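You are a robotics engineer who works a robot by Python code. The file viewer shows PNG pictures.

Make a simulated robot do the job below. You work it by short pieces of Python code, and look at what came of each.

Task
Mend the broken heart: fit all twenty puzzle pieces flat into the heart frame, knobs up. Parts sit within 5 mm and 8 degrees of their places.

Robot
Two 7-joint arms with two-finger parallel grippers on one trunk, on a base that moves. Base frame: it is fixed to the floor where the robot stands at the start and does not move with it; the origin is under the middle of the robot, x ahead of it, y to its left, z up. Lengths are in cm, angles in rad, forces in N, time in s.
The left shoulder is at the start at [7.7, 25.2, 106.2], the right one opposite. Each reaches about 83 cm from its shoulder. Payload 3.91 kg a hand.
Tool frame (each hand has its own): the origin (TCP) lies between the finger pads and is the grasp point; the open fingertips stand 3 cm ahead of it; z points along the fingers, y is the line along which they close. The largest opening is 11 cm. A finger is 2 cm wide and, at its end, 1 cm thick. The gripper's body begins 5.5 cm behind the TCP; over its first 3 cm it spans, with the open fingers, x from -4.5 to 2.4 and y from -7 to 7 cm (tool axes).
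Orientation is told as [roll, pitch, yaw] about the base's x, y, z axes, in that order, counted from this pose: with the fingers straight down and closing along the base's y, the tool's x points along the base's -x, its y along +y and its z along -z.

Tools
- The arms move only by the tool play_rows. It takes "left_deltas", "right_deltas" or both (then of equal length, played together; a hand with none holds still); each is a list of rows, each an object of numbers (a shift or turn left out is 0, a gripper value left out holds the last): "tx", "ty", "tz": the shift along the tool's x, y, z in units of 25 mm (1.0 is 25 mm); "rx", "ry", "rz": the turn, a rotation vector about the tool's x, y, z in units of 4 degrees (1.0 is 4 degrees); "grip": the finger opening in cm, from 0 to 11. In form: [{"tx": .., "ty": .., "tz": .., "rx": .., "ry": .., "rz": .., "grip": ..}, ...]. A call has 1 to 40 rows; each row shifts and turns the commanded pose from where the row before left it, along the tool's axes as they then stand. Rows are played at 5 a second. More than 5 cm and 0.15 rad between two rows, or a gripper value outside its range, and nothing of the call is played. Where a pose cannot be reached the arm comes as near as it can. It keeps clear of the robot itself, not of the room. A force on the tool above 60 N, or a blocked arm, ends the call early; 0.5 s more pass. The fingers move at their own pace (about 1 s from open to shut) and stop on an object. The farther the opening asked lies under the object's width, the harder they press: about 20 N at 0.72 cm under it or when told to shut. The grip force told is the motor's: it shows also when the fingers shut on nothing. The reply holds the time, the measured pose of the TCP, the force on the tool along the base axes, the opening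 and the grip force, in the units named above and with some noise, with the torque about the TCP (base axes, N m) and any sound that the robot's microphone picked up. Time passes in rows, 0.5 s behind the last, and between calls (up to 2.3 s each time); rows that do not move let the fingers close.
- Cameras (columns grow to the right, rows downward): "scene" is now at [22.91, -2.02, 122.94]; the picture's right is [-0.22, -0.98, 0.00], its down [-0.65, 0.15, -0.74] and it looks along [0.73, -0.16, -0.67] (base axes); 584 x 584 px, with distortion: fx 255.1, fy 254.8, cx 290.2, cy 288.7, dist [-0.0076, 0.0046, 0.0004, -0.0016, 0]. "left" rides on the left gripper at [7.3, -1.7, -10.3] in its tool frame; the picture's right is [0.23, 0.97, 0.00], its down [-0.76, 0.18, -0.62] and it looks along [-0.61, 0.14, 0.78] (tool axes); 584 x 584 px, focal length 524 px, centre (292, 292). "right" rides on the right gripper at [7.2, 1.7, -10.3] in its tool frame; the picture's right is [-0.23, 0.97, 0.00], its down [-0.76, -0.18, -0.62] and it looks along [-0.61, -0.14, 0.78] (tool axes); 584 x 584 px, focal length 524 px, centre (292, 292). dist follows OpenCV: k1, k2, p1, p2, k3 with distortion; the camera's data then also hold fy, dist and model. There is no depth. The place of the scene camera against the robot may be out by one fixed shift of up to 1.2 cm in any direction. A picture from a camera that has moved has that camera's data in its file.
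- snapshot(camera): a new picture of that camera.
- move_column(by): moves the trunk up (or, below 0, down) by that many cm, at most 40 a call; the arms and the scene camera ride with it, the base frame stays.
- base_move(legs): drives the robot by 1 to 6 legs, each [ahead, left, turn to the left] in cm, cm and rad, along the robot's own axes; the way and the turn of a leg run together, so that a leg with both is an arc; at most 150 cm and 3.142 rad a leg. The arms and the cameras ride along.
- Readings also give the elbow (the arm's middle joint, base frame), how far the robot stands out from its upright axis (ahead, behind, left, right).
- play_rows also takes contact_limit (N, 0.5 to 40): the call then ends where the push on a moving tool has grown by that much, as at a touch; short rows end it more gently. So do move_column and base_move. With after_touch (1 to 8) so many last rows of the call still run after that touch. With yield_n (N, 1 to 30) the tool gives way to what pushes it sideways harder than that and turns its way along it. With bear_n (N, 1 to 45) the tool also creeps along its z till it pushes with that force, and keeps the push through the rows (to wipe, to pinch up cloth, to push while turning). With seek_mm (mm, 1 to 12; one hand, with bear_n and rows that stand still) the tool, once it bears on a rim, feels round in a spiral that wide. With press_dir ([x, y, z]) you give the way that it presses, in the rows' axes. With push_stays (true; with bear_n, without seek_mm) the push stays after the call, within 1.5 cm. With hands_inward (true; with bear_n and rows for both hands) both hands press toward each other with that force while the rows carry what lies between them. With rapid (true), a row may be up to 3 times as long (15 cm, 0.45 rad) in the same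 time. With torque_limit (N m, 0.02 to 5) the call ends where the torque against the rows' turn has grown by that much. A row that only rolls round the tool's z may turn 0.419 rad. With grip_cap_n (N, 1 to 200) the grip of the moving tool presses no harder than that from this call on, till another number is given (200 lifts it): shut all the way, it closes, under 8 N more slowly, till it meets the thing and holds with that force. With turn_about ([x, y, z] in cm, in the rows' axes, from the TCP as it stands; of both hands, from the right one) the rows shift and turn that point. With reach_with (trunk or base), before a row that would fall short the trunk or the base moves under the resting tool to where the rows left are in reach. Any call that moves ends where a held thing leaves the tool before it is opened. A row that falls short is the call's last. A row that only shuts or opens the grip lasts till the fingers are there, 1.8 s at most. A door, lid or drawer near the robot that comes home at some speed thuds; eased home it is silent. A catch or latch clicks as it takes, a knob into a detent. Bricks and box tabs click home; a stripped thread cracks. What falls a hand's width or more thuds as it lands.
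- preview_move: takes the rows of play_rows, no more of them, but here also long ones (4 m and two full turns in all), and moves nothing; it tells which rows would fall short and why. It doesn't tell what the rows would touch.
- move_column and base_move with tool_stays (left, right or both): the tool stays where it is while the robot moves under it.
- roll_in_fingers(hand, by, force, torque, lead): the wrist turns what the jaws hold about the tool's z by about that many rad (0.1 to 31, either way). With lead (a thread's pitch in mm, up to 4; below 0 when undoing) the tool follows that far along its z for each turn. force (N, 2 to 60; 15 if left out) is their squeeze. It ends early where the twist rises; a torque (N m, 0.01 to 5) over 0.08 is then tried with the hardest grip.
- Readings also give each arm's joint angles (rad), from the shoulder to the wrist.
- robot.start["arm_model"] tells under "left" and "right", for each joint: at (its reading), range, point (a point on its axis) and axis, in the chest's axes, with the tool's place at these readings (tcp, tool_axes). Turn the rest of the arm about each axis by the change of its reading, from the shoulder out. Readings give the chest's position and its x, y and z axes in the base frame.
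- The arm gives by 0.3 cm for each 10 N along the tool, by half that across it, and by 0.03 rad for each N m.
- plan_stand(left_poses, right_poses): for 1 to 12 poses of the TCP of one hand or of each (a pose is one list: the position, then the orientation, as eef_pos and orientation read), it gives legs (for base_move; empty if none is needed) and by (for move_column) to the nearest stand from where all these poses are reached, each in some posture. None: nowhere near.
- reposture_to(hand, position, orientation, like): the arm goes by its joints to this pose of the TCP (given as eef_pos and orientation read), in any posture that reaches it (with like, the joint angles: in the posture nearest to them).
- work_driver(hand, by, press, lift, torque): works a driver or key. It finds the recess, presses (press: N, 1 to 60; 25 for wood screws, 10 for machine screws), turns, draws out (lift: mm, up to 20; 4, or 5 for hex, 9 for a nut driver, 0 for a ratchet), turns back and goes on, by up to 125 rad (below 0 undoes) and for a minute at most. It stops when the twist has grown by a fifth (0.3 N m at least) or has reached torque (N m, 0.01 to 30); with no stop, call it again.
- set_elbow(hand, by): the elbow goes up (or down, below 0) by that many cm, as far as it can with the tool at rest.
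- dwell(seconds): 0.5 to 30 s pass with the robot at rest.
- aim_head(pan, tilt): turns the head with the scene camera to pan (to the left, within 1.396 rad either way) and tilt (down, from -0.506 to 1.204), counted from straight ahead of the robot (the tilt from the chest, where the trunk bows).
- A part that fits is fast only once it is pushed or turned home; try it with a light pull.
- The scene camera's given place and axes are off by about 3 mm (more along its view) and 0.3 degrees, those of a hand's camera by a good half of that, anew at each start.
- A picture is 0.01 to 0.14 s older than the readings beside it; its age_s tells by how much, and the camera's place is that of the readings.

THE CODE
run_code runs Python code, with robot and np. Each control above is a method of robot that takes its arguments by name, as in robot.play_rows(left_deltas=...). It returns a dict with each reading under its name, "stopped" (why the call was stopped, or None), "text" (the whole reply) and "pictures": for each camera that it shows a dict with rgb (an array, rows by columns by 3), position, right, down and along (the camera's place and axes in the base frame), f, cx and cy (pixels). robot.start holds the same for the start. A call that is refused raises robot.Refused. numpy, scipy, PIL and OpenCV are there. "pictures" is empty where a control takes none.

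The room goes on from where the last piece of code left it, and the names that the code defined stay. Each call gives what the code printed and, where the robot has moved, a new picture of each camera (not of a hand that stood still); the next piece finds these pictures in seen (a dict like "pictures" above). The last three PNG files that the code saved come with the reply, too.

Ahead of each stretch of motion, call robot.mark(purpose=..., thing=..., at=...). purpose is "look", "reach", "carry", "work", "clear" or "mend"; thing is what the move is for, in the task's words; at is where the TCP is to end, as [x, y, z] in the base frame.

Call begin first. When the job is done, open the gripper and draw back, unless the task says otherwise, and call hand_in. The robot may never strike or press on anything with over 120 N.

Request:
begin()

```text
The code runs in /workdir/runs/start0.
time_s: 0.0
left_eef_pos: [50.2, 16.51, 106.31]
left_orientation: [-0.001, 0.001, 0.004]
left_contact_force: [0.7, 0.0, 0.6]
left_moment: [0.05, -0.02, -0.02]
left_grip_width: 10.99
left_grasp_force: 0.1
left_joint angles: [2.381, 0.595, -1.328, 1.672, -1.314, 1.922, -1.993]
left_elbow: [35.57, 41.21, 114.09]
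right_eef_pos: [46.95, -33.44, 105.69]
right_orientation: [0.001, -0.002, -0.001]
right_contact_force: [-0.8, 0.4, -0.3]
right_moment: [0.01, 0.03, 0.0]
right_grip_width: 11.01
right_grasp_force: 0.1
right_joint angles: [0.103, 2.299, 0.635, 1.817, 2.203, -1.463, 0.606]
right_elbow: [20.31, -48.86, 126.08]
trunk travel left (down, up): [-32.5, 18.9]
robot x, y, heading: [0.14, -0.03, 0.001]
stands out: [55.1, 31.1, 48.7, 57.0]
chest position: [5.93, -0.05, 107.31]
chest axes: [[0.8457, 0.0, -0.5337], [0.0, 1.0, 0.0], [0.5337, 0.0, 0.8457]]
head pan, tilt: [-0.22, 0.731]
at 0 s; pictures: scene, right, left
```

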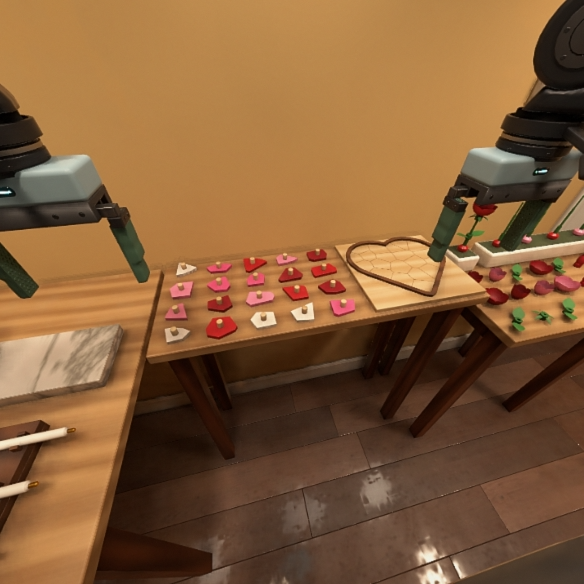

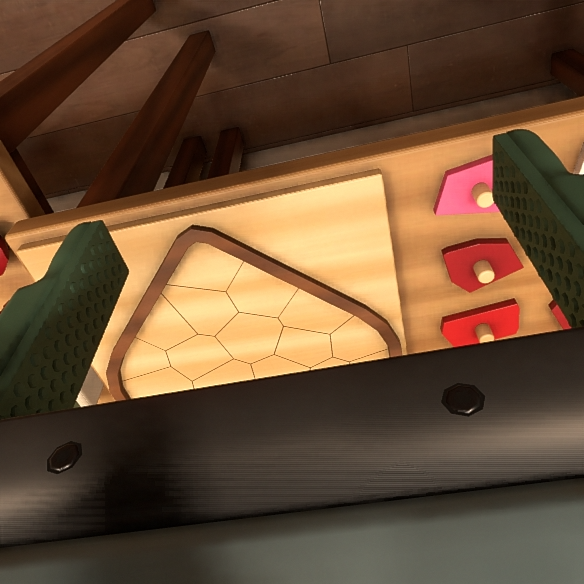

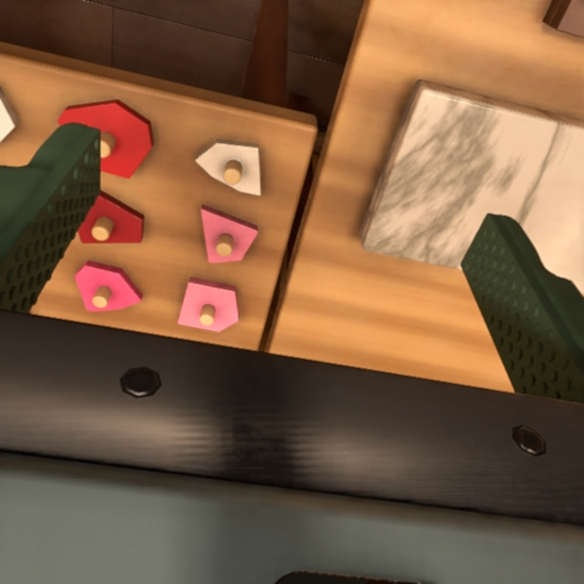

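```python
import numpy as np, cv2, os, json
from PIL import Image
print(os.getcwd())
st=robot.start
for k,v in st.items():
    if k not in ('pictures','text'): print(k, v)
for c,p in st['pictures'].items():
    print(c,{k:v for k,v in p.items() if k!='rgb'}, p['rgb'].shape)
    Image.fromarray(p['rgb']).save(f'start_{c}.png')
im=st['pictures']['scene']['rgb']
Image.fromarray(im[210:370,140:500]).resize((1440,640),Image.BICUBIC).save('z.png')
```

```text
/workdir/runs/start0
stopped None
time_s 0.0
left_eef_pos [50.2, 16.51, 106.31]
left_orientation [-0.001, 0.001, 0.004]
left_contact_force [0.7, 0.0, 0.6]
left_moment [0.05, -0.02, -0.02]
left_grip_width 10.99
left_grasp_force 0.1
left_joint angles [2.381, 0.595, -1.328, 1.672, -1.314, 1.922, -1.993]
left_elbow [35.57, 41.21, 114.09]
right_eef_pos [46.95, -33.44, 105.69]
right_orientation [0.001, -0.002, -0.001]
right_contact_force [-0.8, 0.4, -0.3]
right_moment [0.01, 0.03, 0.0]
right_grip_width 11.01
right_grasp_force 0.1
right_joint angles [0.103, 2.299, 0.635, 1.817, 2.203, -1.463, 0.606]
right_elbow [20.31, -48.86, 126.08]
trunk travel left (down, up) [-32.5, 18.9]
robot x, y, heading [0.14, -0.03, 0.001]
stands out [55.1, 31.1, 48.7, 57.0]
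chest position [5.93, -0.05, 107.31]
chest axes [[0.8457, 0.0, -0.5337], [0.0, 1.0, 0.0], [0.5337, 0.0, 0.8457]]
head pan, tilt [-0.22, 0.731]
arm_model {'left': {'at': [2.38098, 0.59498, -1.32837, 1.67237, -1.31458, 1.92108, -1.99247], 'range': [[-1.15192, 2.96706], [-0.40143, 2.56563], [-2.56563, 2.56563], [0.03491, 2.51327], [-2.86234, 2.86234], [-2.00713, 2.00713], [-3.00197, 3.00197]], 'point': [[2.0, 18.2, 0.0], [2.0, 25.2, 0.0], [7.7, 30.8, 5.99], [21.6, 41.44, 21.64], [24.77, 34.45, 28.48], [27.74, 16.56, 38.84], [30.68, 16.56, 34.19]], 'axis': [[0.0, -1.0, 0.0], [-0.7244, 0.0, 0.6893], [-0.5709, -0.5605, -0.5999], [0.796, -0.1988, -0.5717], [-0.1423, 0.8566, -0.496], [0.7709, 0.4102, 0.4873], [-0.5344, 0.0001, 0.8453]], 'slides': [False, False, False, False, False, False, False], 'tcp': [37.89, 16.55, 22.78], 'tool_axes': [[-0.8453, -0.0011, -0.5344], [-0.0008, 1.0, -0.0007], [0.5344, -0.0001, -0.8453]]}, 'right': {'at': [0.10245, 2.2993, 0.63565, 1.81741, 2.20243, -1.46241, 0.60563], 'range': [[-1.15192, 2.96706], [-0.40143, 2.56563], [-2.56563, 2.56563], [0.03491, 2.51327], [-2.86234, 2.86234], [-2.00713, 2.00713], [-3.00197, 3.00197]], 'point': [[2.0, -18.2, 0.0], [2.0, -25.2, 0.0], [1.32, -32.65, 6.61], [2.0, -48.85, 23.61], [9.72, -45.17, 29.31], [25.36, -33.36, 36.53], [28.3, -33.36, 31.88]], 'axis': [[0.0, -1.0, 0.0], [-0.9948, 0.0, -0.1022], [-0.068, -0.7462, 0.6622], [-0.6519, 0.5357, 0.5367], [0.749, 0.5654, 0.3454], [0.4805, -0.8224, 0.3044], [0.5346, -0.0005, -0.8451]], 'slides': [False, False, False, False, False, False, False], 'tcp': [35.52, -33.37, 20.47], 'tool_axes': [[-0.8451, 0.0005, -0.5346], [0.0007, 1.0, -0.0002], [0.5346, -0.0005, -0.8451]]}}
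scene {'position': array([ 22.91,  -2.02, 122.94]), 'right': array([-0.2183, -0.9759,  0.    ]), 'down': array([-0.6513,  0.1457, -0.7447]), 'along': array([ 0.7268, -0.1625, -0.6674]), 'f': 255.1, 'cx': 290.2, 'cy': 288.7, 'fy': 254.8, 'dist': array([-0.0076,  0.0046,  0.0004, -0.0016,  0.    ]), 'model': 'radial', 'age_s': 0.095} (584, 584, 3)
right {'position': array([ 39.76, -31.53, 115.97]), 'right': array([ 0.2265,  0.974 , -0.0016]), 'down': array([ 0.7624, -0.1762,  0.6226]), 'along': array([ 0.6062, -0.1422, -0.7825]), 'f': 523.6, 'cx': 292.0, 'cy': 292.0, 'age_s': 0.097} (584, 584, 3)
left {'position': array([ 42.87,  14.85, 116.6 ]), 'right': array([-2.300e-01,  9.732e-01,  7.000e-04]), 'down': array([0.7603, 0.1793, 0.6244]), 'along': array([ 0.6075,  0.1441, -0.7811]), 'f': 523.6, 'cx': 292.0, 'cy': 292.0, 'age_s': 0.08} (584, 584, 3)
at 0 s; pictures: start_right.png, start_left.png, z.png
```

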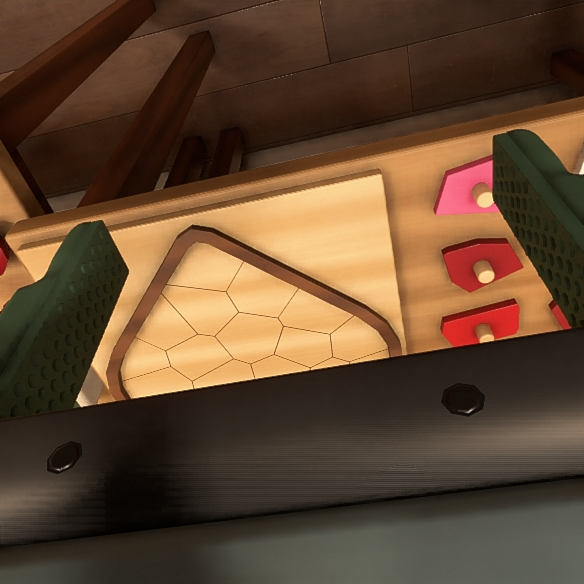

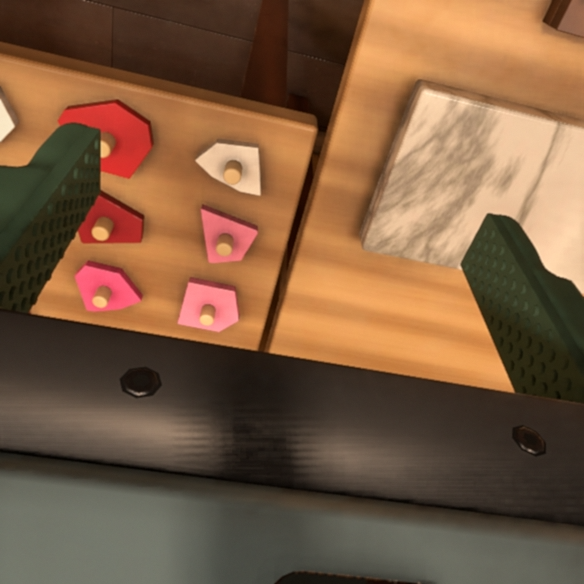

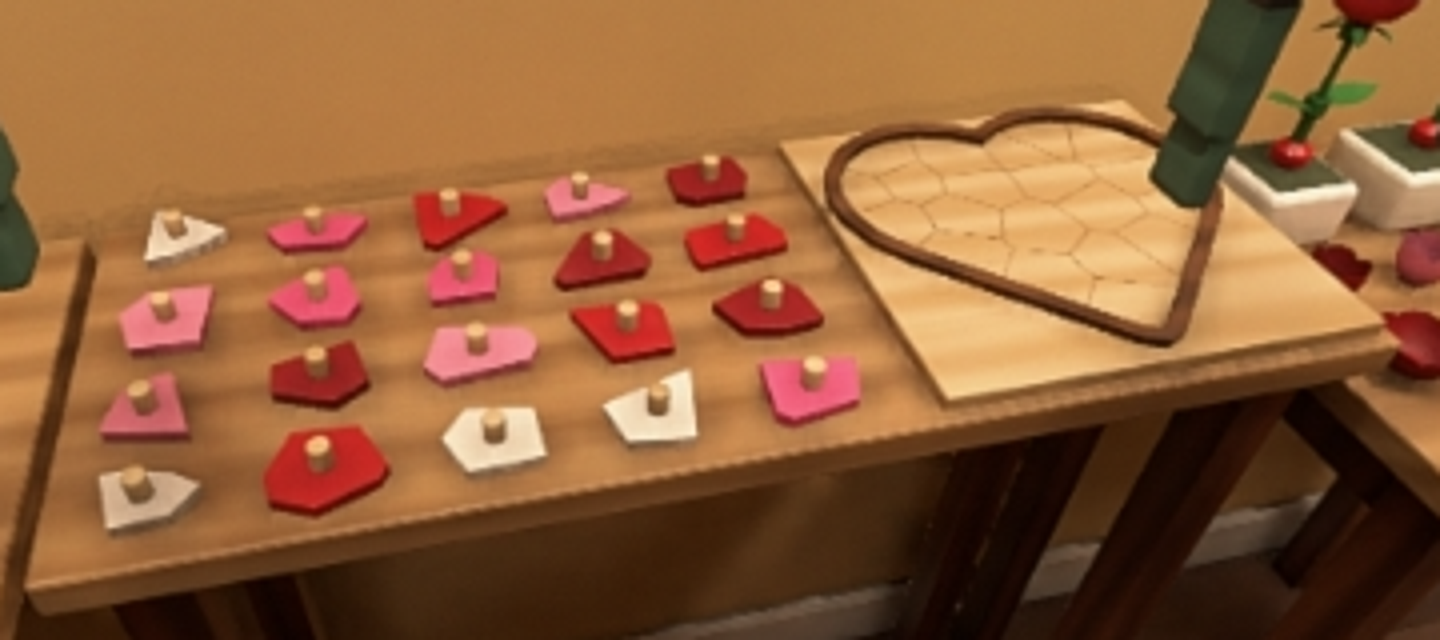

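```python
src=r'''
import numpy as np, cv2
from PIL import Image, ImageDraw
from scipy.spatial.transform import Rotation as Rot
def camR(p):
    R=np.array([p['right'],p['down'],p['along']],float)
    u,s,vt=np.linalg.svd(R); return u@vt
def camK(p):
    return np.array([[p['f'],0,p['cx']],[0,p.get('fy',p['f']),p['cy']],[0,0,1.]])
def rays(p,uv):
    uv=np.asarray(uv,float).reshape(-1,2)
    d=p.get('dist',None)
    n=cv2.undistortPoints(uv.reshape(-1,1,2),camK(p),None if d is None else np.asarray(d,float)).reshape(-1,2)
    v=np.c_[n,np.ones(len(n))]@camR(p)
    return v/np.linalg.norm(v,axis=1,keepdims=True)
def onz(p,uv,z):
    v=rays(p,uv); o=np.asarray(p['position'],float)
    t=(z-o[2])/v[:,2]
    return o+v*t[:,None]
def proj(p,X):
    X=np.asarray(X,float).reshape(-1,3)
    c=(X-np.asarray(p['position'],float))@camR(p).T
    x=c[:,0]/c[:,2]; y=c[:,1]/c[:,2]
    d=p.get('dist',None)
    if d is not None:
        r2=x*x+y*y; k=1+d[0]*r2+d[1]*r2*r2+d[4]*r2**3
        x,y=x*k+2*d[2]*x*y+d[3]*(r2+2*x*x), y*k+d[2]*(r2+2*y*y)+2*d[3]*x*y
    K=camK(p)
    return np.c_[x*K[0,0]+K[0,2],y*K[1,1]+K[1,2]]
def tri(obs):
    A=np.zeros((3,3)); b=np.zeros(3); L=[]
    for p,uv in obs:
        v=rays(p,uv)[0]; o=np.asarray(p['position'],float)
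        M=np.eye(3)-np.outer(v,v); A+=M; b+=M@o; L.append((M,o))
    X=np.linalg.solve(A,b)
    return X,[round(float(np.linalg.norm(M@(X-o))),3) for M,o in L]
def ortho(p,z,x0,x1,y0,y1,s=20,interp=cv2.INTER_CUBIC):
    # top view: rows run from x1 (far) down to x0, columns from y1 (left) to y0
    H=int(round((x1-x0)*s)); W=int(round((y1-y0)*s))
    xs=x1-(np.arange(H)+0.5)/s; ys=y1-(np.arange(W)+0.5)/s
    X=np.stack(np.broadcast_arrays(xs[:,None],ys[None,:],z),-1).reshape(-1,3)
    uv=proj(p,X).reshape(H,W,2).astype(np.float32)
    return cv2.remap(p['rgb'],uv[...,0],uv[...,1],interp)
def crop(p,u0,v0,u1,v1,k,name):
    im=p['rgb'] if isinstance(p,dict) else p
    Image.fromarray(im[v0:v1,u0:u1]).resize(((u1-u0)*k,(v1-v0)*k),Image.BICUBIC).save(name)
'''
open('lib1.py','w').write(src); exec(src)
P0=robot.start['pictures']
S,Rr,Ll=P0['scene'],P0['right'],P0['left']
def z2(u,v): return (140+u/4-0.5,210+v/4-0.5)
print(tri([(S,z2(814,363)),(Rr,(484,201))]))
print(tri([(S,z2(772,287)),(Rr,(486,276))]))
print(tri([(S,z2(135,475)),(Ll,(232,176))]))
print(tri([(S,z2(141,388)),(Ll,(223,249))]))
print(tri([(S,z2(162,298)),(Ll,(207,318))]))
print(tri([(S,z2(316,353)),(Ll,(100,234))]))
print('board corner',tri([(S,z2(948,400)),(Rr,(381,174))]))
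print('table corner',tri([(S,z2(27,590)),(Ll,(316,127))]))
print('heart tip',tri([(S,z2(1168,342)),(Rr,(192,229))]))
crop(Rr,400,140,584,360,5,'a.png')
crop(Ll,40,80,300,350,4,'b.png')
```

```text
(array([ 60.28648487, -22.47092872,  82.90217619]), [0.114, 0.114])
(array([ 67.00525871, -22.37559027,  82.99436   ]), [0.132, 0.132])
(array([60.81790747, 14.34634435, 81.69271491]), [0.341, 0.341])
(array([67.31414755, 14.70017126, 81.66502175]), [0.316, 0.316])
(array([75.36060743, 14.39439534, 81.37741481]), [0.395, 0.395])
(array([68.20580681,  5.06700331, 81.53932013]), [0.28, 0.28])
board corner (array([ 57.09035421, -29.26856079,  81.71542134]), [0.206, 0.206])
table corner (array([56.72667833, 19.68770062, 79.24452273]), [0.292, 0.292])
heart tip (array([ 58.10106192, -43.66782196,  82.23938082]), [0.195, 0.195])
at 0 s; pictures: a.png, b.png
```

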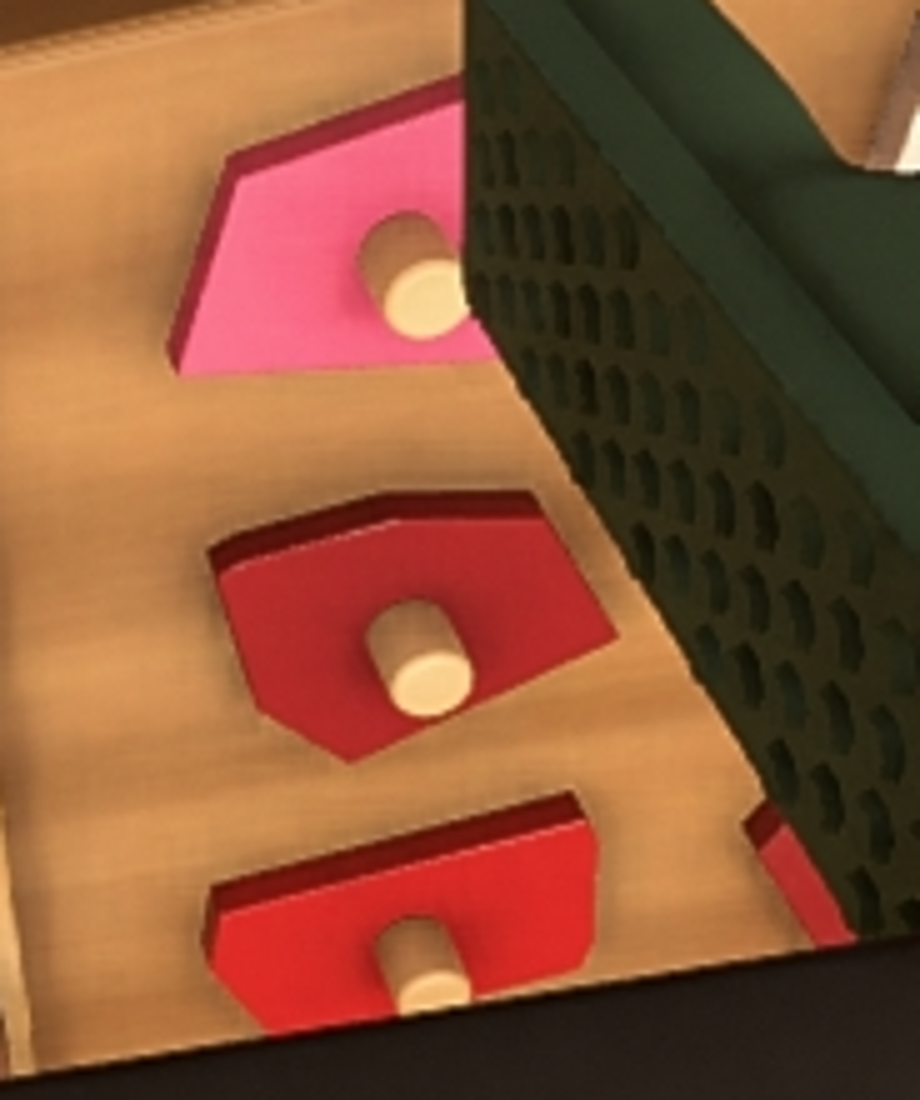

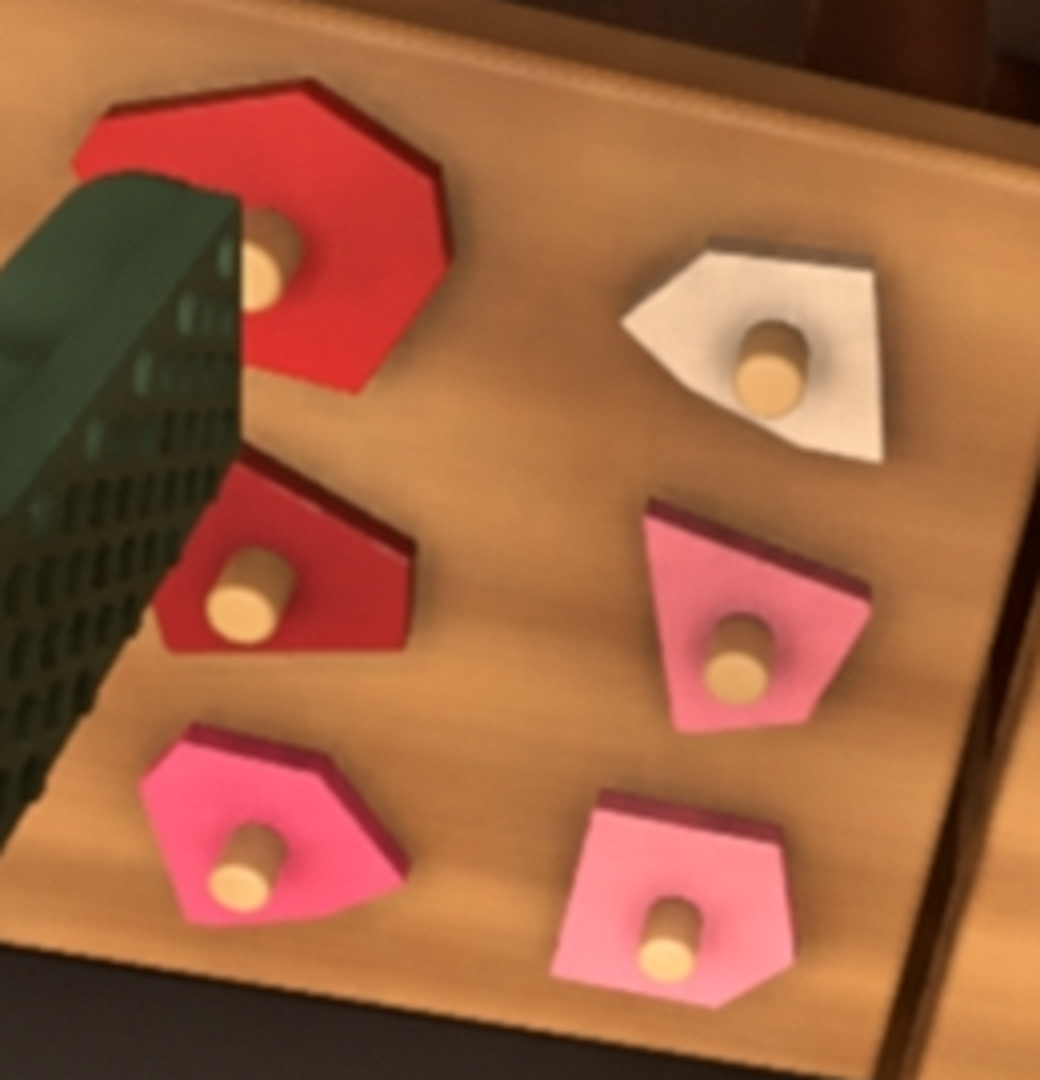

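```python
o=ortho(S,80,10,100,-110,60,6)
im=Image.fromarray(o); d=ImageDraw.Draw(im)
for x in range(10,101,10): d.line([(0,(100-x)*6),(1020,(100-x)*6)],fill=(0,255,255)); d.text((2,(100-x)*6-10),str(x))
for y in range(-110,61,10): d.line([((60-y)*6,0),((60-y)*6,540)],fill=(0,255,255)); d.text(((60-y)*6+2,2),str(y))
im.save('a.png')
for n,uv in dict(legFL=(228,457),legBL=(225,408),legFR=(385,418),legBR=(367,376),flFL=(415,436),fl2=(510,410),leftleg=(210,565),wall=(300,375),wall2=(160,405)).items():
    print(n,onz(S,[uv],0).round(1))
Image.fromarray(ortho(S,81,54,92,-66,22,16)).save('b.png')
Image.fromarray(S['rgb']).resize((1168,1168),Image.BICUBIC).save('c.png')
```

```text
legFL [[59.9 16.1  0. ]]
legBL [[80.7 16.7  0. ]]
legFR [[ 59.8 -55.2   0. ]]
legBR [[ 81.2 -56.3  -0. ]]
flFL [[ 49.9 -64.4  -0. ]]
fl2 [[  50.  -114.9    0. ]]
leftleg [[30.3 23.   0. ]]
wall [[ 89.4 -22.2  -0. ]]
wall2 [[88.9 47.   0. ]]
at 0 s; pictures: a.png, b.png, c.png
```

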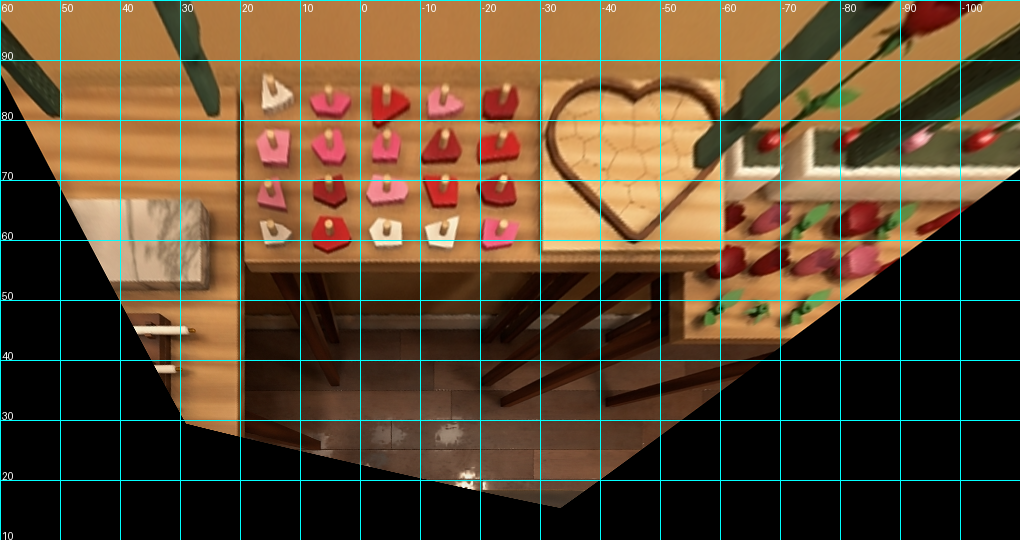

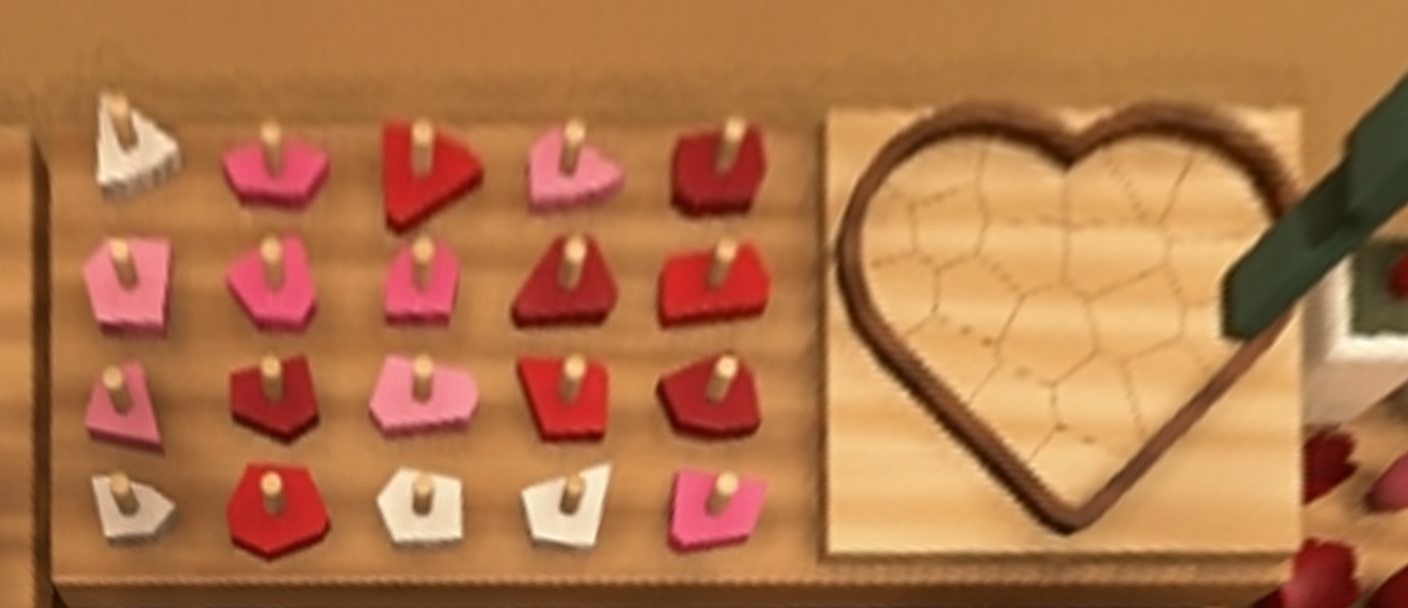

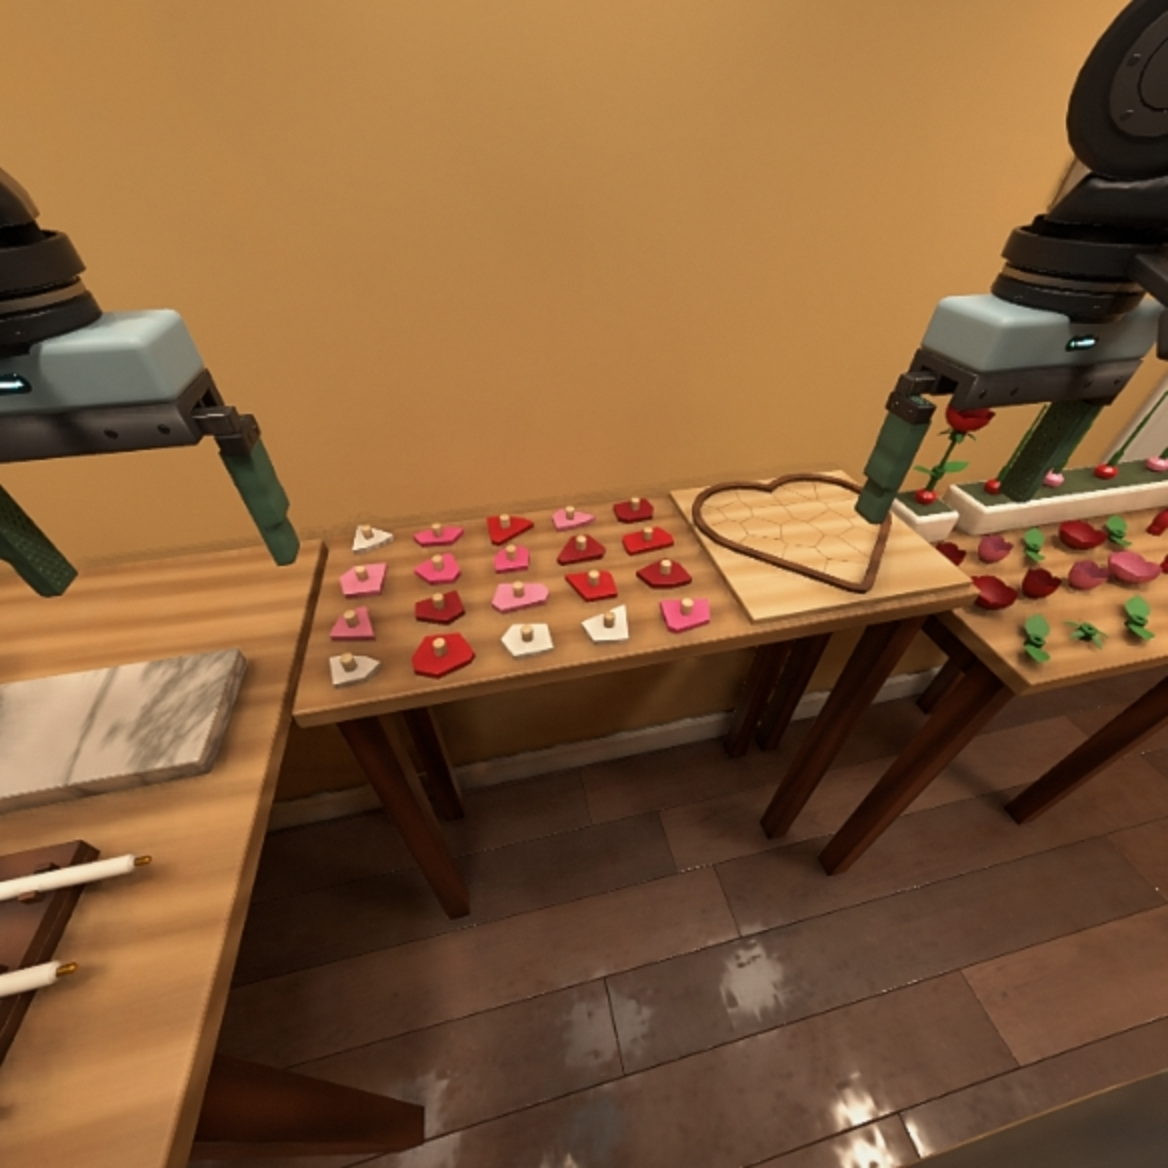

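```python
pts=[(83,14),(61,14),(61,-23),(83,-23),(62,-45),(81,-55),(81,-36),(72,-56)]
for hand in ('right_poses','left_poses'):
  for z in (85,):
    try:
        r=robot.plan_stand(**{hand:[[x,y,z,0,0,0] for x,y in pts]}); print(hand,r['text'])
    except Exception as e: print(e)
for sub in ([(83,-23)],[(83,-45)],[(83,14)],[(83,-4),(81,-55)],[(83,5),(81,-55)],[(95,-45)],[(105,-45)],[(115,-45)]):
    r=robot.plan_stand(right_poses=[[x,y,85,0,0,0] for x,y in sub]); print(sub,r['text'])
for z in (20,25,30,35,40,60,80): print(z,onz(S,[(452,583),(583,536)],z).round(1).tolist())
print(onz(S,[(100,560),(150,290)],79.5))
```

```text
right_poses legs: [[15.0, -7.5, 0.0], [0.0, 0.0, 0.524]]
by: -20.0
left_poses legs: [[22.5, -37.5, 0.0], [0.0, 0.0, -0.262]]
by: 0.0
[(83, -23)] legs: [[30.0, -7.5, 0.0]]
by: 0.0
[(83, -45)] legs: [[30.0, -7.5, 0.0]]
by: 0.0
[(83, 14)] legs: [[30.0, -7.5, 0.0], [0.0, 0.0, 0.524]]
by: -10.0
[(83, -4), (81, -55)] legs: [[37.5, -7.5, 0.0]]
by: 0.0
[(83, 5), (81, -55)] legs: [[22.5, -7.5, 0.0], [0.0, 0.0, 0.524]]
by: 0.0
[(95, -45)] legs: [[37.5, -7.5, 0.0]]
by: 0.0
[(105, -45)] legs: [[45.0, -15.0, 0.0]]
by: -10.0
[(115, -45)] legs: [[45.0, -22.5, 0.0], [0.0, 0.0, 0.524]]
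by: 10.0
20 [[11.8, -43.6, 20.0], [11.5, -86.7, 20.0]]
25 [[12.4, -41.5, 25.0], [12.1, -82.6, 25.0]]
30 [[12.9, -39.5, 30.0], [12.6, -78.5, 30.0]]
35 [[13.4, -37.5, 35.0], [13.2, -74.4, 35.0]]
40 [[14.0, -35.5, 40.0], [13.8, -70.3, 40.0]]
60 [[16.1, -27.4, 60.0], [16.0, -53.8, 60.0]]
80 [[18.3, -19.3, 80.0], [18.2, -37.4, 80.0]]
[[28.80293489 19.28175599 79.5       ]
 [77.50311488 22.19739533 79.5       ]]
at 0 s; pictures: scene
```

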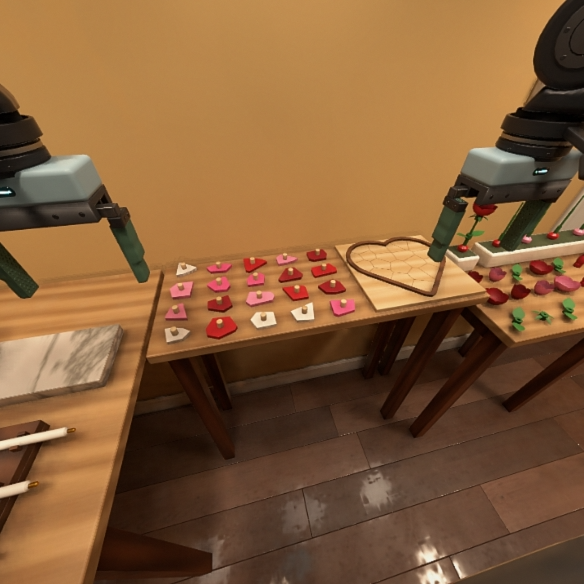

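```python
robot.mark(purpose="look",thing="floor round the base and the table legs",at=[46.95,-33.44,105.69])
r=robot.aim_head(pan=0.0,tilt=1.15); print(r['text'])
```

```text
time_s: 1.3
left_eef_pos: [50.2, 16.52, 106.31]
left_orientation: [-0.001, -0.001, 0.004]
left_contact_force: [0.3, 0.4, -0.4]
left_moment: [0.01, 0.06, -0.01]
left_grip_width: 10.99
left_grasp_force: 0.1
left_joint angles: [2.381, 0.595, -1.328, 1.672, -1.314, 1.922, -1.993]
left_elbow: [35.57, 41.21, 114.09]
right_eef_pos: [46.95, -33.44, 105.69]
right_orientation: [0.001, -0.002, -0.001]
right_contact_force: [0.5, -0.9, -0.4]
right_moment: [0.0, -0.02, 0.0]
right_grip_width: 11.01
right_grasp_force: 0.2
right_joint angles: [0.103, 2.299, 0.635, 1.817, 2.203, -1.463, 0.606]
right_elbow: [20.31, -48.86, 126.08]
trunk travel left (down, up): [-32.5, 18.9]
robot x, y, heading: [0.14, -0.03, 0.001]
stands out: [55.1, 31.1, 48.7, 57.0]
chest position: [5.93, -0.05, 107.31]
chest axes: [[0.8457, 0.0, -0.5337], [0.0, 1.0, 0.0], [0.5337, 0.0, 0.8457]]
head pan, tilt: [0.0, 1.15]
at 1 s; pictures: scene
```

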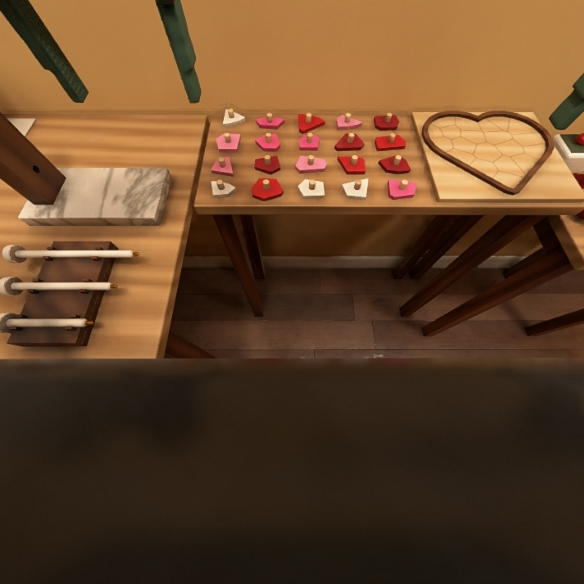

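```python
S1=seen['scene']; print({k:v for k,v in S1.items() if k!='rgb'})
print('post',onz(S1,[(66,180),(55,204),(35,204)],82).round(1))
print('table edge',onz(S1,[(207,116),(164,356),(195,208),(584,205)],80).round(1))
for hand,p in (('left',(83,60)),('left',(83,30)),('left',(83,20)),('left',(90,25)),('right',(83,-90)),('right',(90,-25)),('right',(100,-25)),('right',(130,-45))):
    r=robot.plan_stand(**{hand+'_poses':[[p[0],p[1],85,0,0,0]]}); print(hand,p,r['text'].replace('\n',' '))
Image.fromarray(ortho(S1,81,54,92,-66,22,16)).save('b.png')
crop(S1,190,90,584,230,4,'a.png')
```

```text
{'position': array([ 20.33,  -0.  , 119.6 ]), 'right': array([-2.e-04, -1.e+00,  0.e+00]), 'down': array([-9.125e-01,  2.000e-04, -4.090e-01]), 'along': array([ 4.090e-01, -1.000e-04, -9.125e-01]), 'f': 255.1, 'cx': 290.2, 'cy': 288.7, 'fy': 254.8, 'dist': array([-0.0076,  0.0046,  0.0004, -0.0016,  0.    ]), 'model': 'radial', 'age_s': 0.076}
post [[61.1 44.7 82. ]
 [54.9 44.6 82. ]
 [54.9 48.3 82. ]]
table edge [[ 84.6  20.3  80. ]
 [ 26.9  19.2  80. ]
 [ 55.7  18.9  80. ]
 [ 56.5 -59.1  80. ]]
left (83, 60) legs: [[37.5, -7.5, 0.0], [0.0, 0.0, -0.262]] by: 0.0
left (83, 30) legs: [[30.0, -7.5, 0.0]] by: 0.0
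left (83, 20) legs: [[22.5, -7.5, 0.0]] by: -10.0
left (90, 25) legs: [[30.0, -7.5, 0.0]] by: -10.0
right (83, -90) legs: [[37.5, -30.0, 0.0]] by: 0.0
right (90, -25) legs: [[30.0, -7.5, 0.0]] by: -10.0
right (100, -25) legs: [[45.0, -15.0, 0.0]] by: 0.0
right (130, -45) legs: None by: None
at 1 s; pictures: scene, b.png, a.png
```

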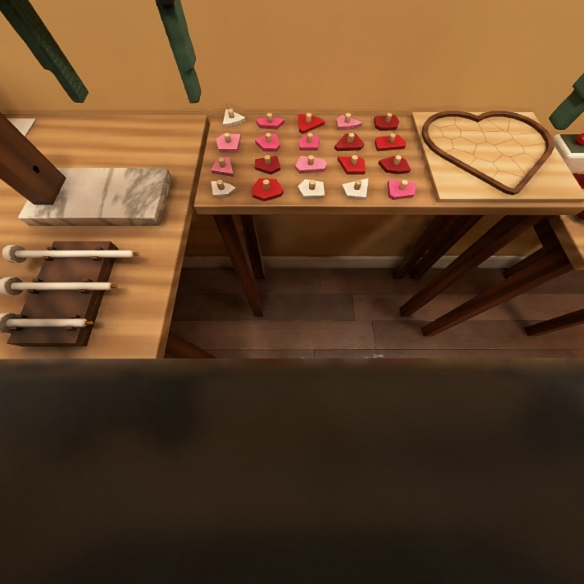

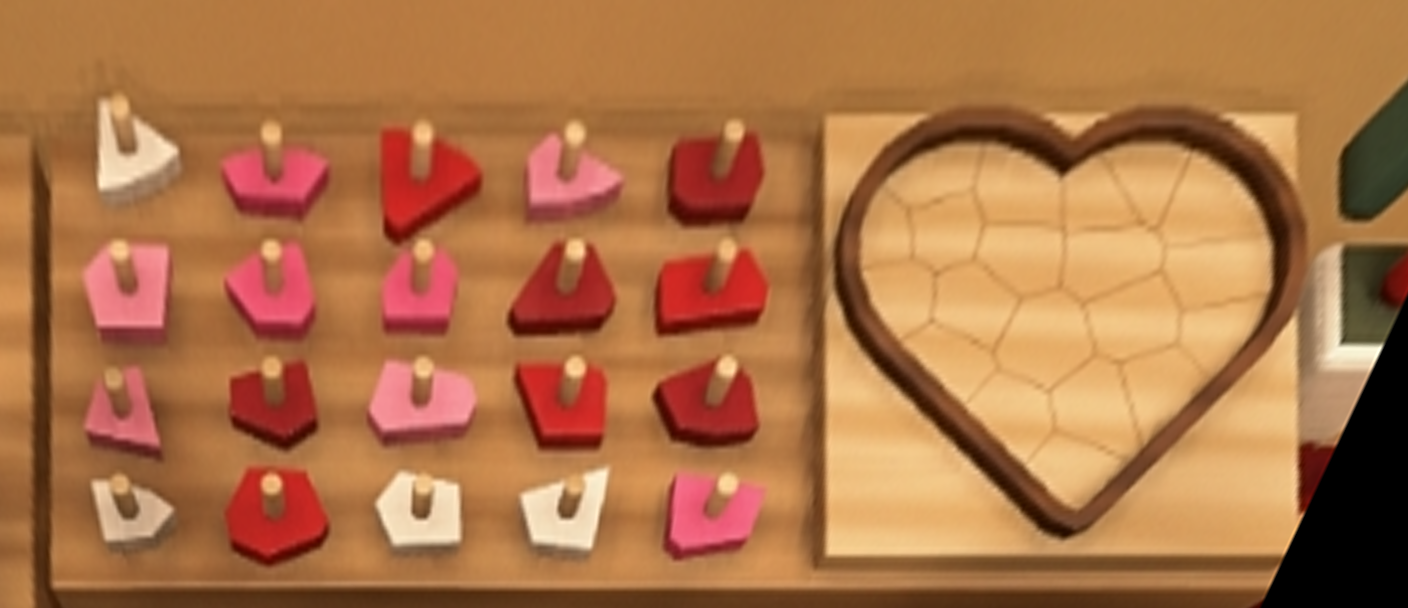

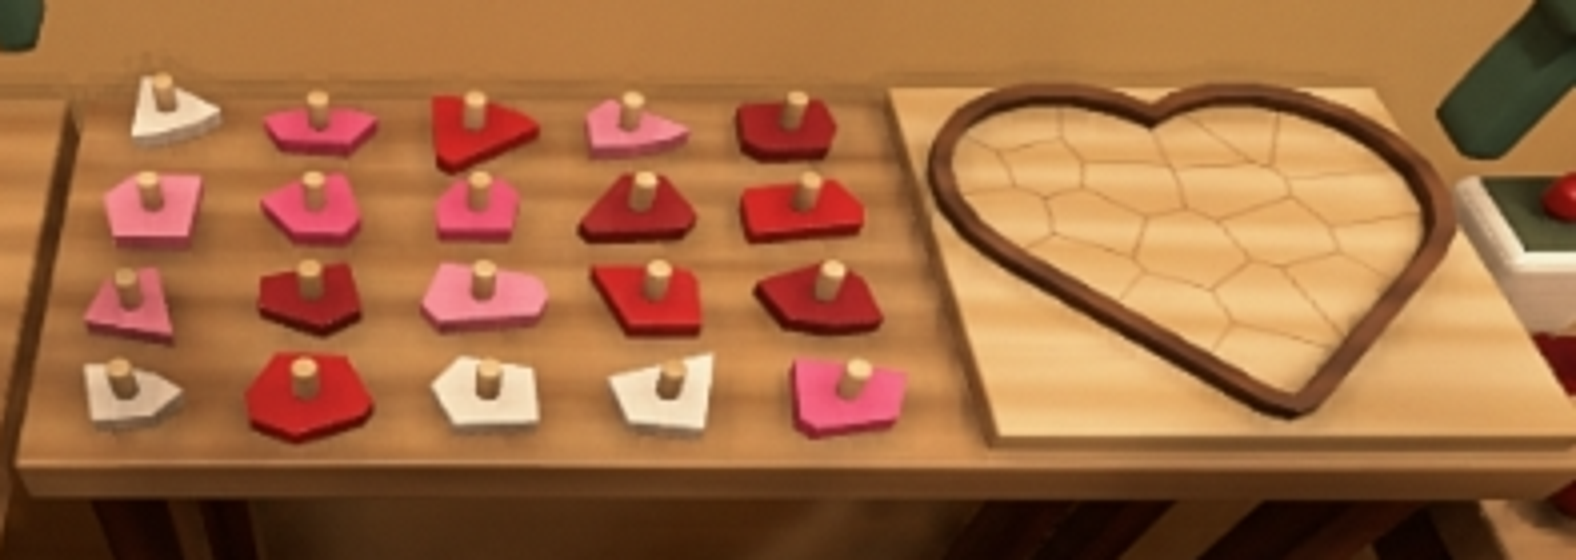

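```python
src=r'''
from scipy.optimize import least_squares
AM=robot.start['arm_model']
CH0=np.array(robot.start['chest position']); CA0=np.array(robot.start['chest axes']).T
def rotm(a,t):
    a=np.asarray(a,float); a=a/np.linalg.norm(a)
    K=np.array([[0,-a[2],a[1]],[a[2],0,-a[0]],[-a[1],a[0],0]])
    return np.eye(3)+np.sin(t)*K+(1-np.cos(t))*K@K
def Rz(t): return rotm([0,0,1],t)
def Ry(t): return rotm([0,1,0],t)
def Rx(t): return rotm([1,0,0],t)
R0=np.diag([-1.,1,-1])
def ori2R(o): return Rz(o[2])@Ry(o[1])@Rx(o[0])@R0
def R2ori(R):
    return Rot.from_matrix(R@R0).as_euler('xyz')
def fk(q,hand='right',full=False):
    m=AM[hand]; R=np.eye(3); t=np.zeros(3); pts=[]; axs=[]
    for i in range(7):
        p=np.array(m['point'][i]); a=np.array(m['axis'][i])
        pts.append(R@p+t); axs.append(R@a)
        Ri=rotm(a,q[i]-m['at'][i]); t=R@(p-Ri@p)+t; R=R@Ri
    P=R@np.array(m['tcp'])+t; Rt=R@np.array(m['tool_axes']).T
    return (P,Rt,np.array(pts),np.array(axs)) if full else (P,Rt)
def chest_of(stand,dz=0):
    R=Rz(stand[2]); return np.array([stand[0],stand[1],dz])+R@(CH0-np.array([0.14,-0.03,0])), R@CA0
def ik(P,R,chest,q0,hand='right',it=60,null=0.05):
    c,A=chest; Pl=A.T@(np.asarray(P)-c); Rl=A.T@R
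    rg=np.array(AM[hand]['range']); q=np.array(q0,float); mid=rg.mean(1); half=(rg[:,1]-rg[:,0])/2
    for k in range(it):
        p,r,pts,axs=fk(q,hand,True)
        e=np.r_[(Pl-p)/20,Rot.from_matrix(Rl@r.T).as_rotvec()]
        J=np.r_[np.cross(axs,p-pts).T/20,axs.T]
        Ji=J.T@np.linalg.inv(J@J.T+1e-4*np.eye(6))
        u=(q-mid)/half
        dq=Ji@e+(np.eye(7)-Ji@J)@(-null*6*u**5/half)*(k<it-8)
        n=np.abs(dq).max()
        if n>0.3: dq*=0.3/n
        q=np.clip(q+dq,rg[:,0],rg[:,1])
    p,r=fk(q,hand)
    err=np.linalg.norm(Pl-p)+20*np.linalg.norm(Rot.from_matrix(Rl@r.T).as_rotvec())
    return q,err,np.minimum(q-rg[:,0],rg[:,1]-q).min()
def toolR(yaw,tilt=0.):
    # tilt>0: the fingers point ahead, the wrist leans back toward the camera's side
    return Rz(yaw)@Ry(-tilt)@R0
'''
open('lib2.py','w').write(src); exec(src)
q0=np.array(robot.start['right_joint angles'])
p,R=fk(q0); print(CH0+CA0@p, (CA0@R).round(3)); print(toolR(0,0.3).round(2))
tests=[((83,14),0,.35),((75,14),0,0),((60,14),0,0),((60,-23),0,0),((60,-13),0,0),((62,-45),0,0),((80,-54),0,.25),((76,-56),0,0),((81.5,-23),0,.35),((60,-23),0,.3)]
for stand,dz in (((22,-10,.55),0),((26,-10,.4),0),((28,-10,.3),0),((24,-10,.5),8),((28,-10,.35),8),((20,-10,.6),0)):
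    ch=chest_of(stand,dz); out=[]
    for (x,y),yaw,tl in tests:
        q,e,m=ik([x,y,85],toolR(yaw,tl),ch,q0)
        out.append(f'{e:.1f}/{m:.2f}/{q[3]:.2f}')
    print(stand,dz,out)
```

```text
[ 46.88413147 -33.44446595 105.67390085] [[-1.     0.002  0.001]
 [ 0.002  1.    -0.   ]
 [-0.001 -0.    -1.   ]]
[[-0.96  0.    0.3 ]
 [ 0.    1.    0.  ]
 [-0.3   0.   -0.96]]
(22, -10, 0.55) 0 ['18.6/0.00/1.40', '17.0/0.00/1.45', '19.9/0.00/1.85', '13.2/0.00/2.51', '3.9/0.00/2.51', '0.0/0.05/2.47', '0.0/0.46/1.87', '0.0/0.30/1.79', '0.0/0.29/2.22', '26.6/0.00/2.51']
(26, -10, 0.4) 0 ['31.7/0.00/1.48', '29.4/0.00/1.51', '32.0/0.00/1.89', '13.8/0.00/2.51', '2.0/0.00/2.51', '2.1/0.00/2.51', '0.0/0.47/1.97', '0.0/0.31/1.90', '0.0/0.27/2.24', '25.5/0.00/2.51']
(28, -10, 0.3) 0 ['39.7/0.00/1.54', '36.8/0.00/1.56', '39.1/0.00/1.93', '12.1/0.00/2.51', '0.0/0.00/2.51', '3.4/0.00/2.51', '0.0/0.50/2.00', '0.0/0.32/1.94', '0.0/0.29/2.23', '22.4/0.00/2.51']
(24, -10, 0.5) 8 ['25.1/0.00/1.41', '23.0/0.00/1.45', '26.2/0.00/1.84', '10.2/0.00/2.51', '0.3/0.00/2.51', '0.0/0.06/2.45', '0.0/0.60/1.87', '0.0/0.46/1.81', '0.0/0.32/2.19', '19.4/0.00/2.51']
(28, -10, 0.35) 8 ['37.7/0.00/1.51', '35.0/0.00/1.54', '38.3/0.00/1.91', '10.0/0.00/2.51', '0.0/0.02/2.48', '0.8/0.00/2.51', '0.0/0.55/1.97', '0.0/0.49/1.90', '0.0/0.31/2.21', '17.8/0.00/2.51']
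(20, -10, 0.6) 0 ['14.0/0.00/1.36', '12.6/0.00/1.41', '15.1/0.00/1.83', '11.3/0.00/2.51', '3.3/0.00/2.51', '0.0/0.10/2.41', '0.0/0.45/1.80', '0.0/0.30/1.73', '0.0/0.33/2.18', '24.7/0.00/2.51']
at 1 s; pictures: none, as the robot has not moved
```

```python
rng=np.random.default_rng(0)
rg=np.array(AM['right']['range'])
ch=chest_of((22,-10,.55))
np.set_printoptions(precision=2,suppress=True,linewidth=200)
for (x,y),yaw,tl in [((83,14),0,.35),((60,14),0,0),((60,-23),0,0),((72,-45),0,0),((80,-54),0,.25)]:
    sols=[]
    for k in range(25):
        q,e,m=ik([x,y,85],toolR(yaw,tl),ch,rg[:,0]+rng.random(7)*(rg[:,1]-rg[:,0]),it=120)
        if e<0.05 and not any(np.abs(q-s[0]).max()<0.3 for s in sols): sols.append((q,m))
    print((x,y))
    for q,m in sorted(sols,key=lambda s:-s[1])[:6]:
        pts=fk(q,full=True)[2]; print('  ',q,round(m,2),'elbow',ch[0]+ch[1]@pts[3])
    q,e,m=ik([x,y,85],toolR(yaw,tl),ch,q0); print('  from q0',q,e)
```

```text
(83, 14)
   [ 2.18  0.3  -1.75  1.31 -1.84  1.43 -1.53] 0.58 elbow [ 73.03 -16.37 107.12]
   [ 1.99  0.3  -1.45  1.31  1.07 -1.6   1.54] 0.4 elbow [ 72.84 -16.63 101.98]
   [ 1.41 -0.32 -0.11  1.31  2.73  1.92 -2.49] 0.08 elbow [57.71 -5.11 87.52]
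  from q0 [-0.97  2.57  1.41  1.4   1.28 -1.45  1.66] 18.554277108059267
(60, 14)
   [ 2.2   0.22 -1.71  1.76 -1.53  1.44 -1.07] 0.57 elbow [ 72.09 -14.11 108.01]
   [ 2.16  0.23 -1.67  1.76  1.58 -1.47  2.08] 0.53 elbow [ 72.17 -14.21 106.94]
   [ 1.81  0.19 -1.28  1.75  1.29 -1.84  2.03] 0.16 elbow [ 70.53 -14.03  96.55]
  from q0 [-0.97  2.57  1.46  1.85  1.58 -1.46  2.13] 19.874075292961283
(60, -23)
  from q0 [ 0.44  1.89 -0.1   2.51  1.49 -1.19  1.74] 13.188236576965725
(72, -45)
   [ 1.44  2.14 -1.26  2.17  1.71 -1.13  0.62] 0.34 elbow [ 47.51 -58.72 116.83]
   [ 1.48  2.13 -1.28  2.17 -1.45  1.15 -2.52] 0.34 elbow [ 47.31 -58.99 116.12]
   [ 2.26  0.06  1.72  2.17 -1.59 -1.38 -1.68] 0.34 elbow [ 72.18 -14.7  109.9 ]
   [-0.68  1.02  1.31  2.17 -1.7   1.69 -2.52] 0.32 elbow [ 45.41 -60.32 100.69]
   [-0.65  1.02  1.3   2.17  1.44 -1.71  0.62] 0.3 elbow [ 45.43 -60.23 100.19]
  from q0 [-0.64  1.02  1.3   2.17  1.44 -1.71  0.62] 2.271626061768724e-14
(80, -54)
   [2.3  0.35 1.73 1.87 1.74 1.35 1.44] 0.65 elbow [ 74.48 -24.04 110.77]
   [ 2.24  0.34  1.7   1.87 -1.36 -1.41 -1.69] 0.6 elbow [ 74.64 -23.64 108.93]
   [-0.49  0.99  1.27  1.87  1.28 -1.54  0.28] 0.47 elbow [ 45.5  -59.65  97.68]
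   [ 1.58  2.11 -1.41  1.87  1.67 -0.95  0.34] 0.46 elbow [ 46.97 -59.56 114.32]
   [-0.61  1.01  1.32  1.87 -1.82  1.47 -2.84] 0.16 elbow [ 45.29 -60.14  99.65]
   [ 0.27  2.44 -1.1   1.87  0.38  0.35  2.13] 0.13 elbow [ 60.77 -43.46 128.52]
  from q0 [-0.48  0.99  1.26  1.87  1.27 -1.55  0.27] 3.163113094736341e-14
at 1 s; pictures: none, as the robot has not moved
```

```python
# camera in the tool frame (nominal, from the start data)
Rt=ori2R(robot.start['right_orientation']); Pt=np.array(robot.start['right_eef_pos'])
CAMP=Rt.T@(Rr['position']-Pt); CAMR=camR(Rr)@Rt
print(CAMP,CAMR)
def vcam(P,R):
    C=CAMR@R.T
    return dict(position=np.asarray(P)+R@CAMP,right=C[0],down=C[1],along=C[2],f=523.6,cx=292.,cy=292.)
heart=onz(S1,[(190+u/4,90+v/4) for u,v in [(1300,412),(960,215),(935,160),(985,100),(1080,88),(1155,110),(1250,88),(1370,130),(1450,215),(1420,270)]],82)
ims=[]
for P in ([56,-42.4,105.7],[58,-41.4,105.7],[55,-39,105.7],[60,-40,105.7]):
    im=Rr['rgb'].copy(); uv=proj(vcam(P,R0),heart)
    cv2.polylines(im,[uv.astype(np.int32)],True,(0,255,255),2); ims.append(im)
Image.fromarray(np.vstack([np.hstack(ims[:2]),np.hstack(ims[2:])])).save('a.png')
```

```text
[  7.17   1.91 -10.29] [[-0.23  0.97  0.  ]
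 [-0.76 -0.17 -0.62]
 [-0.6  -0.14  0.78]]
at 1 s; pictures: a.png
```

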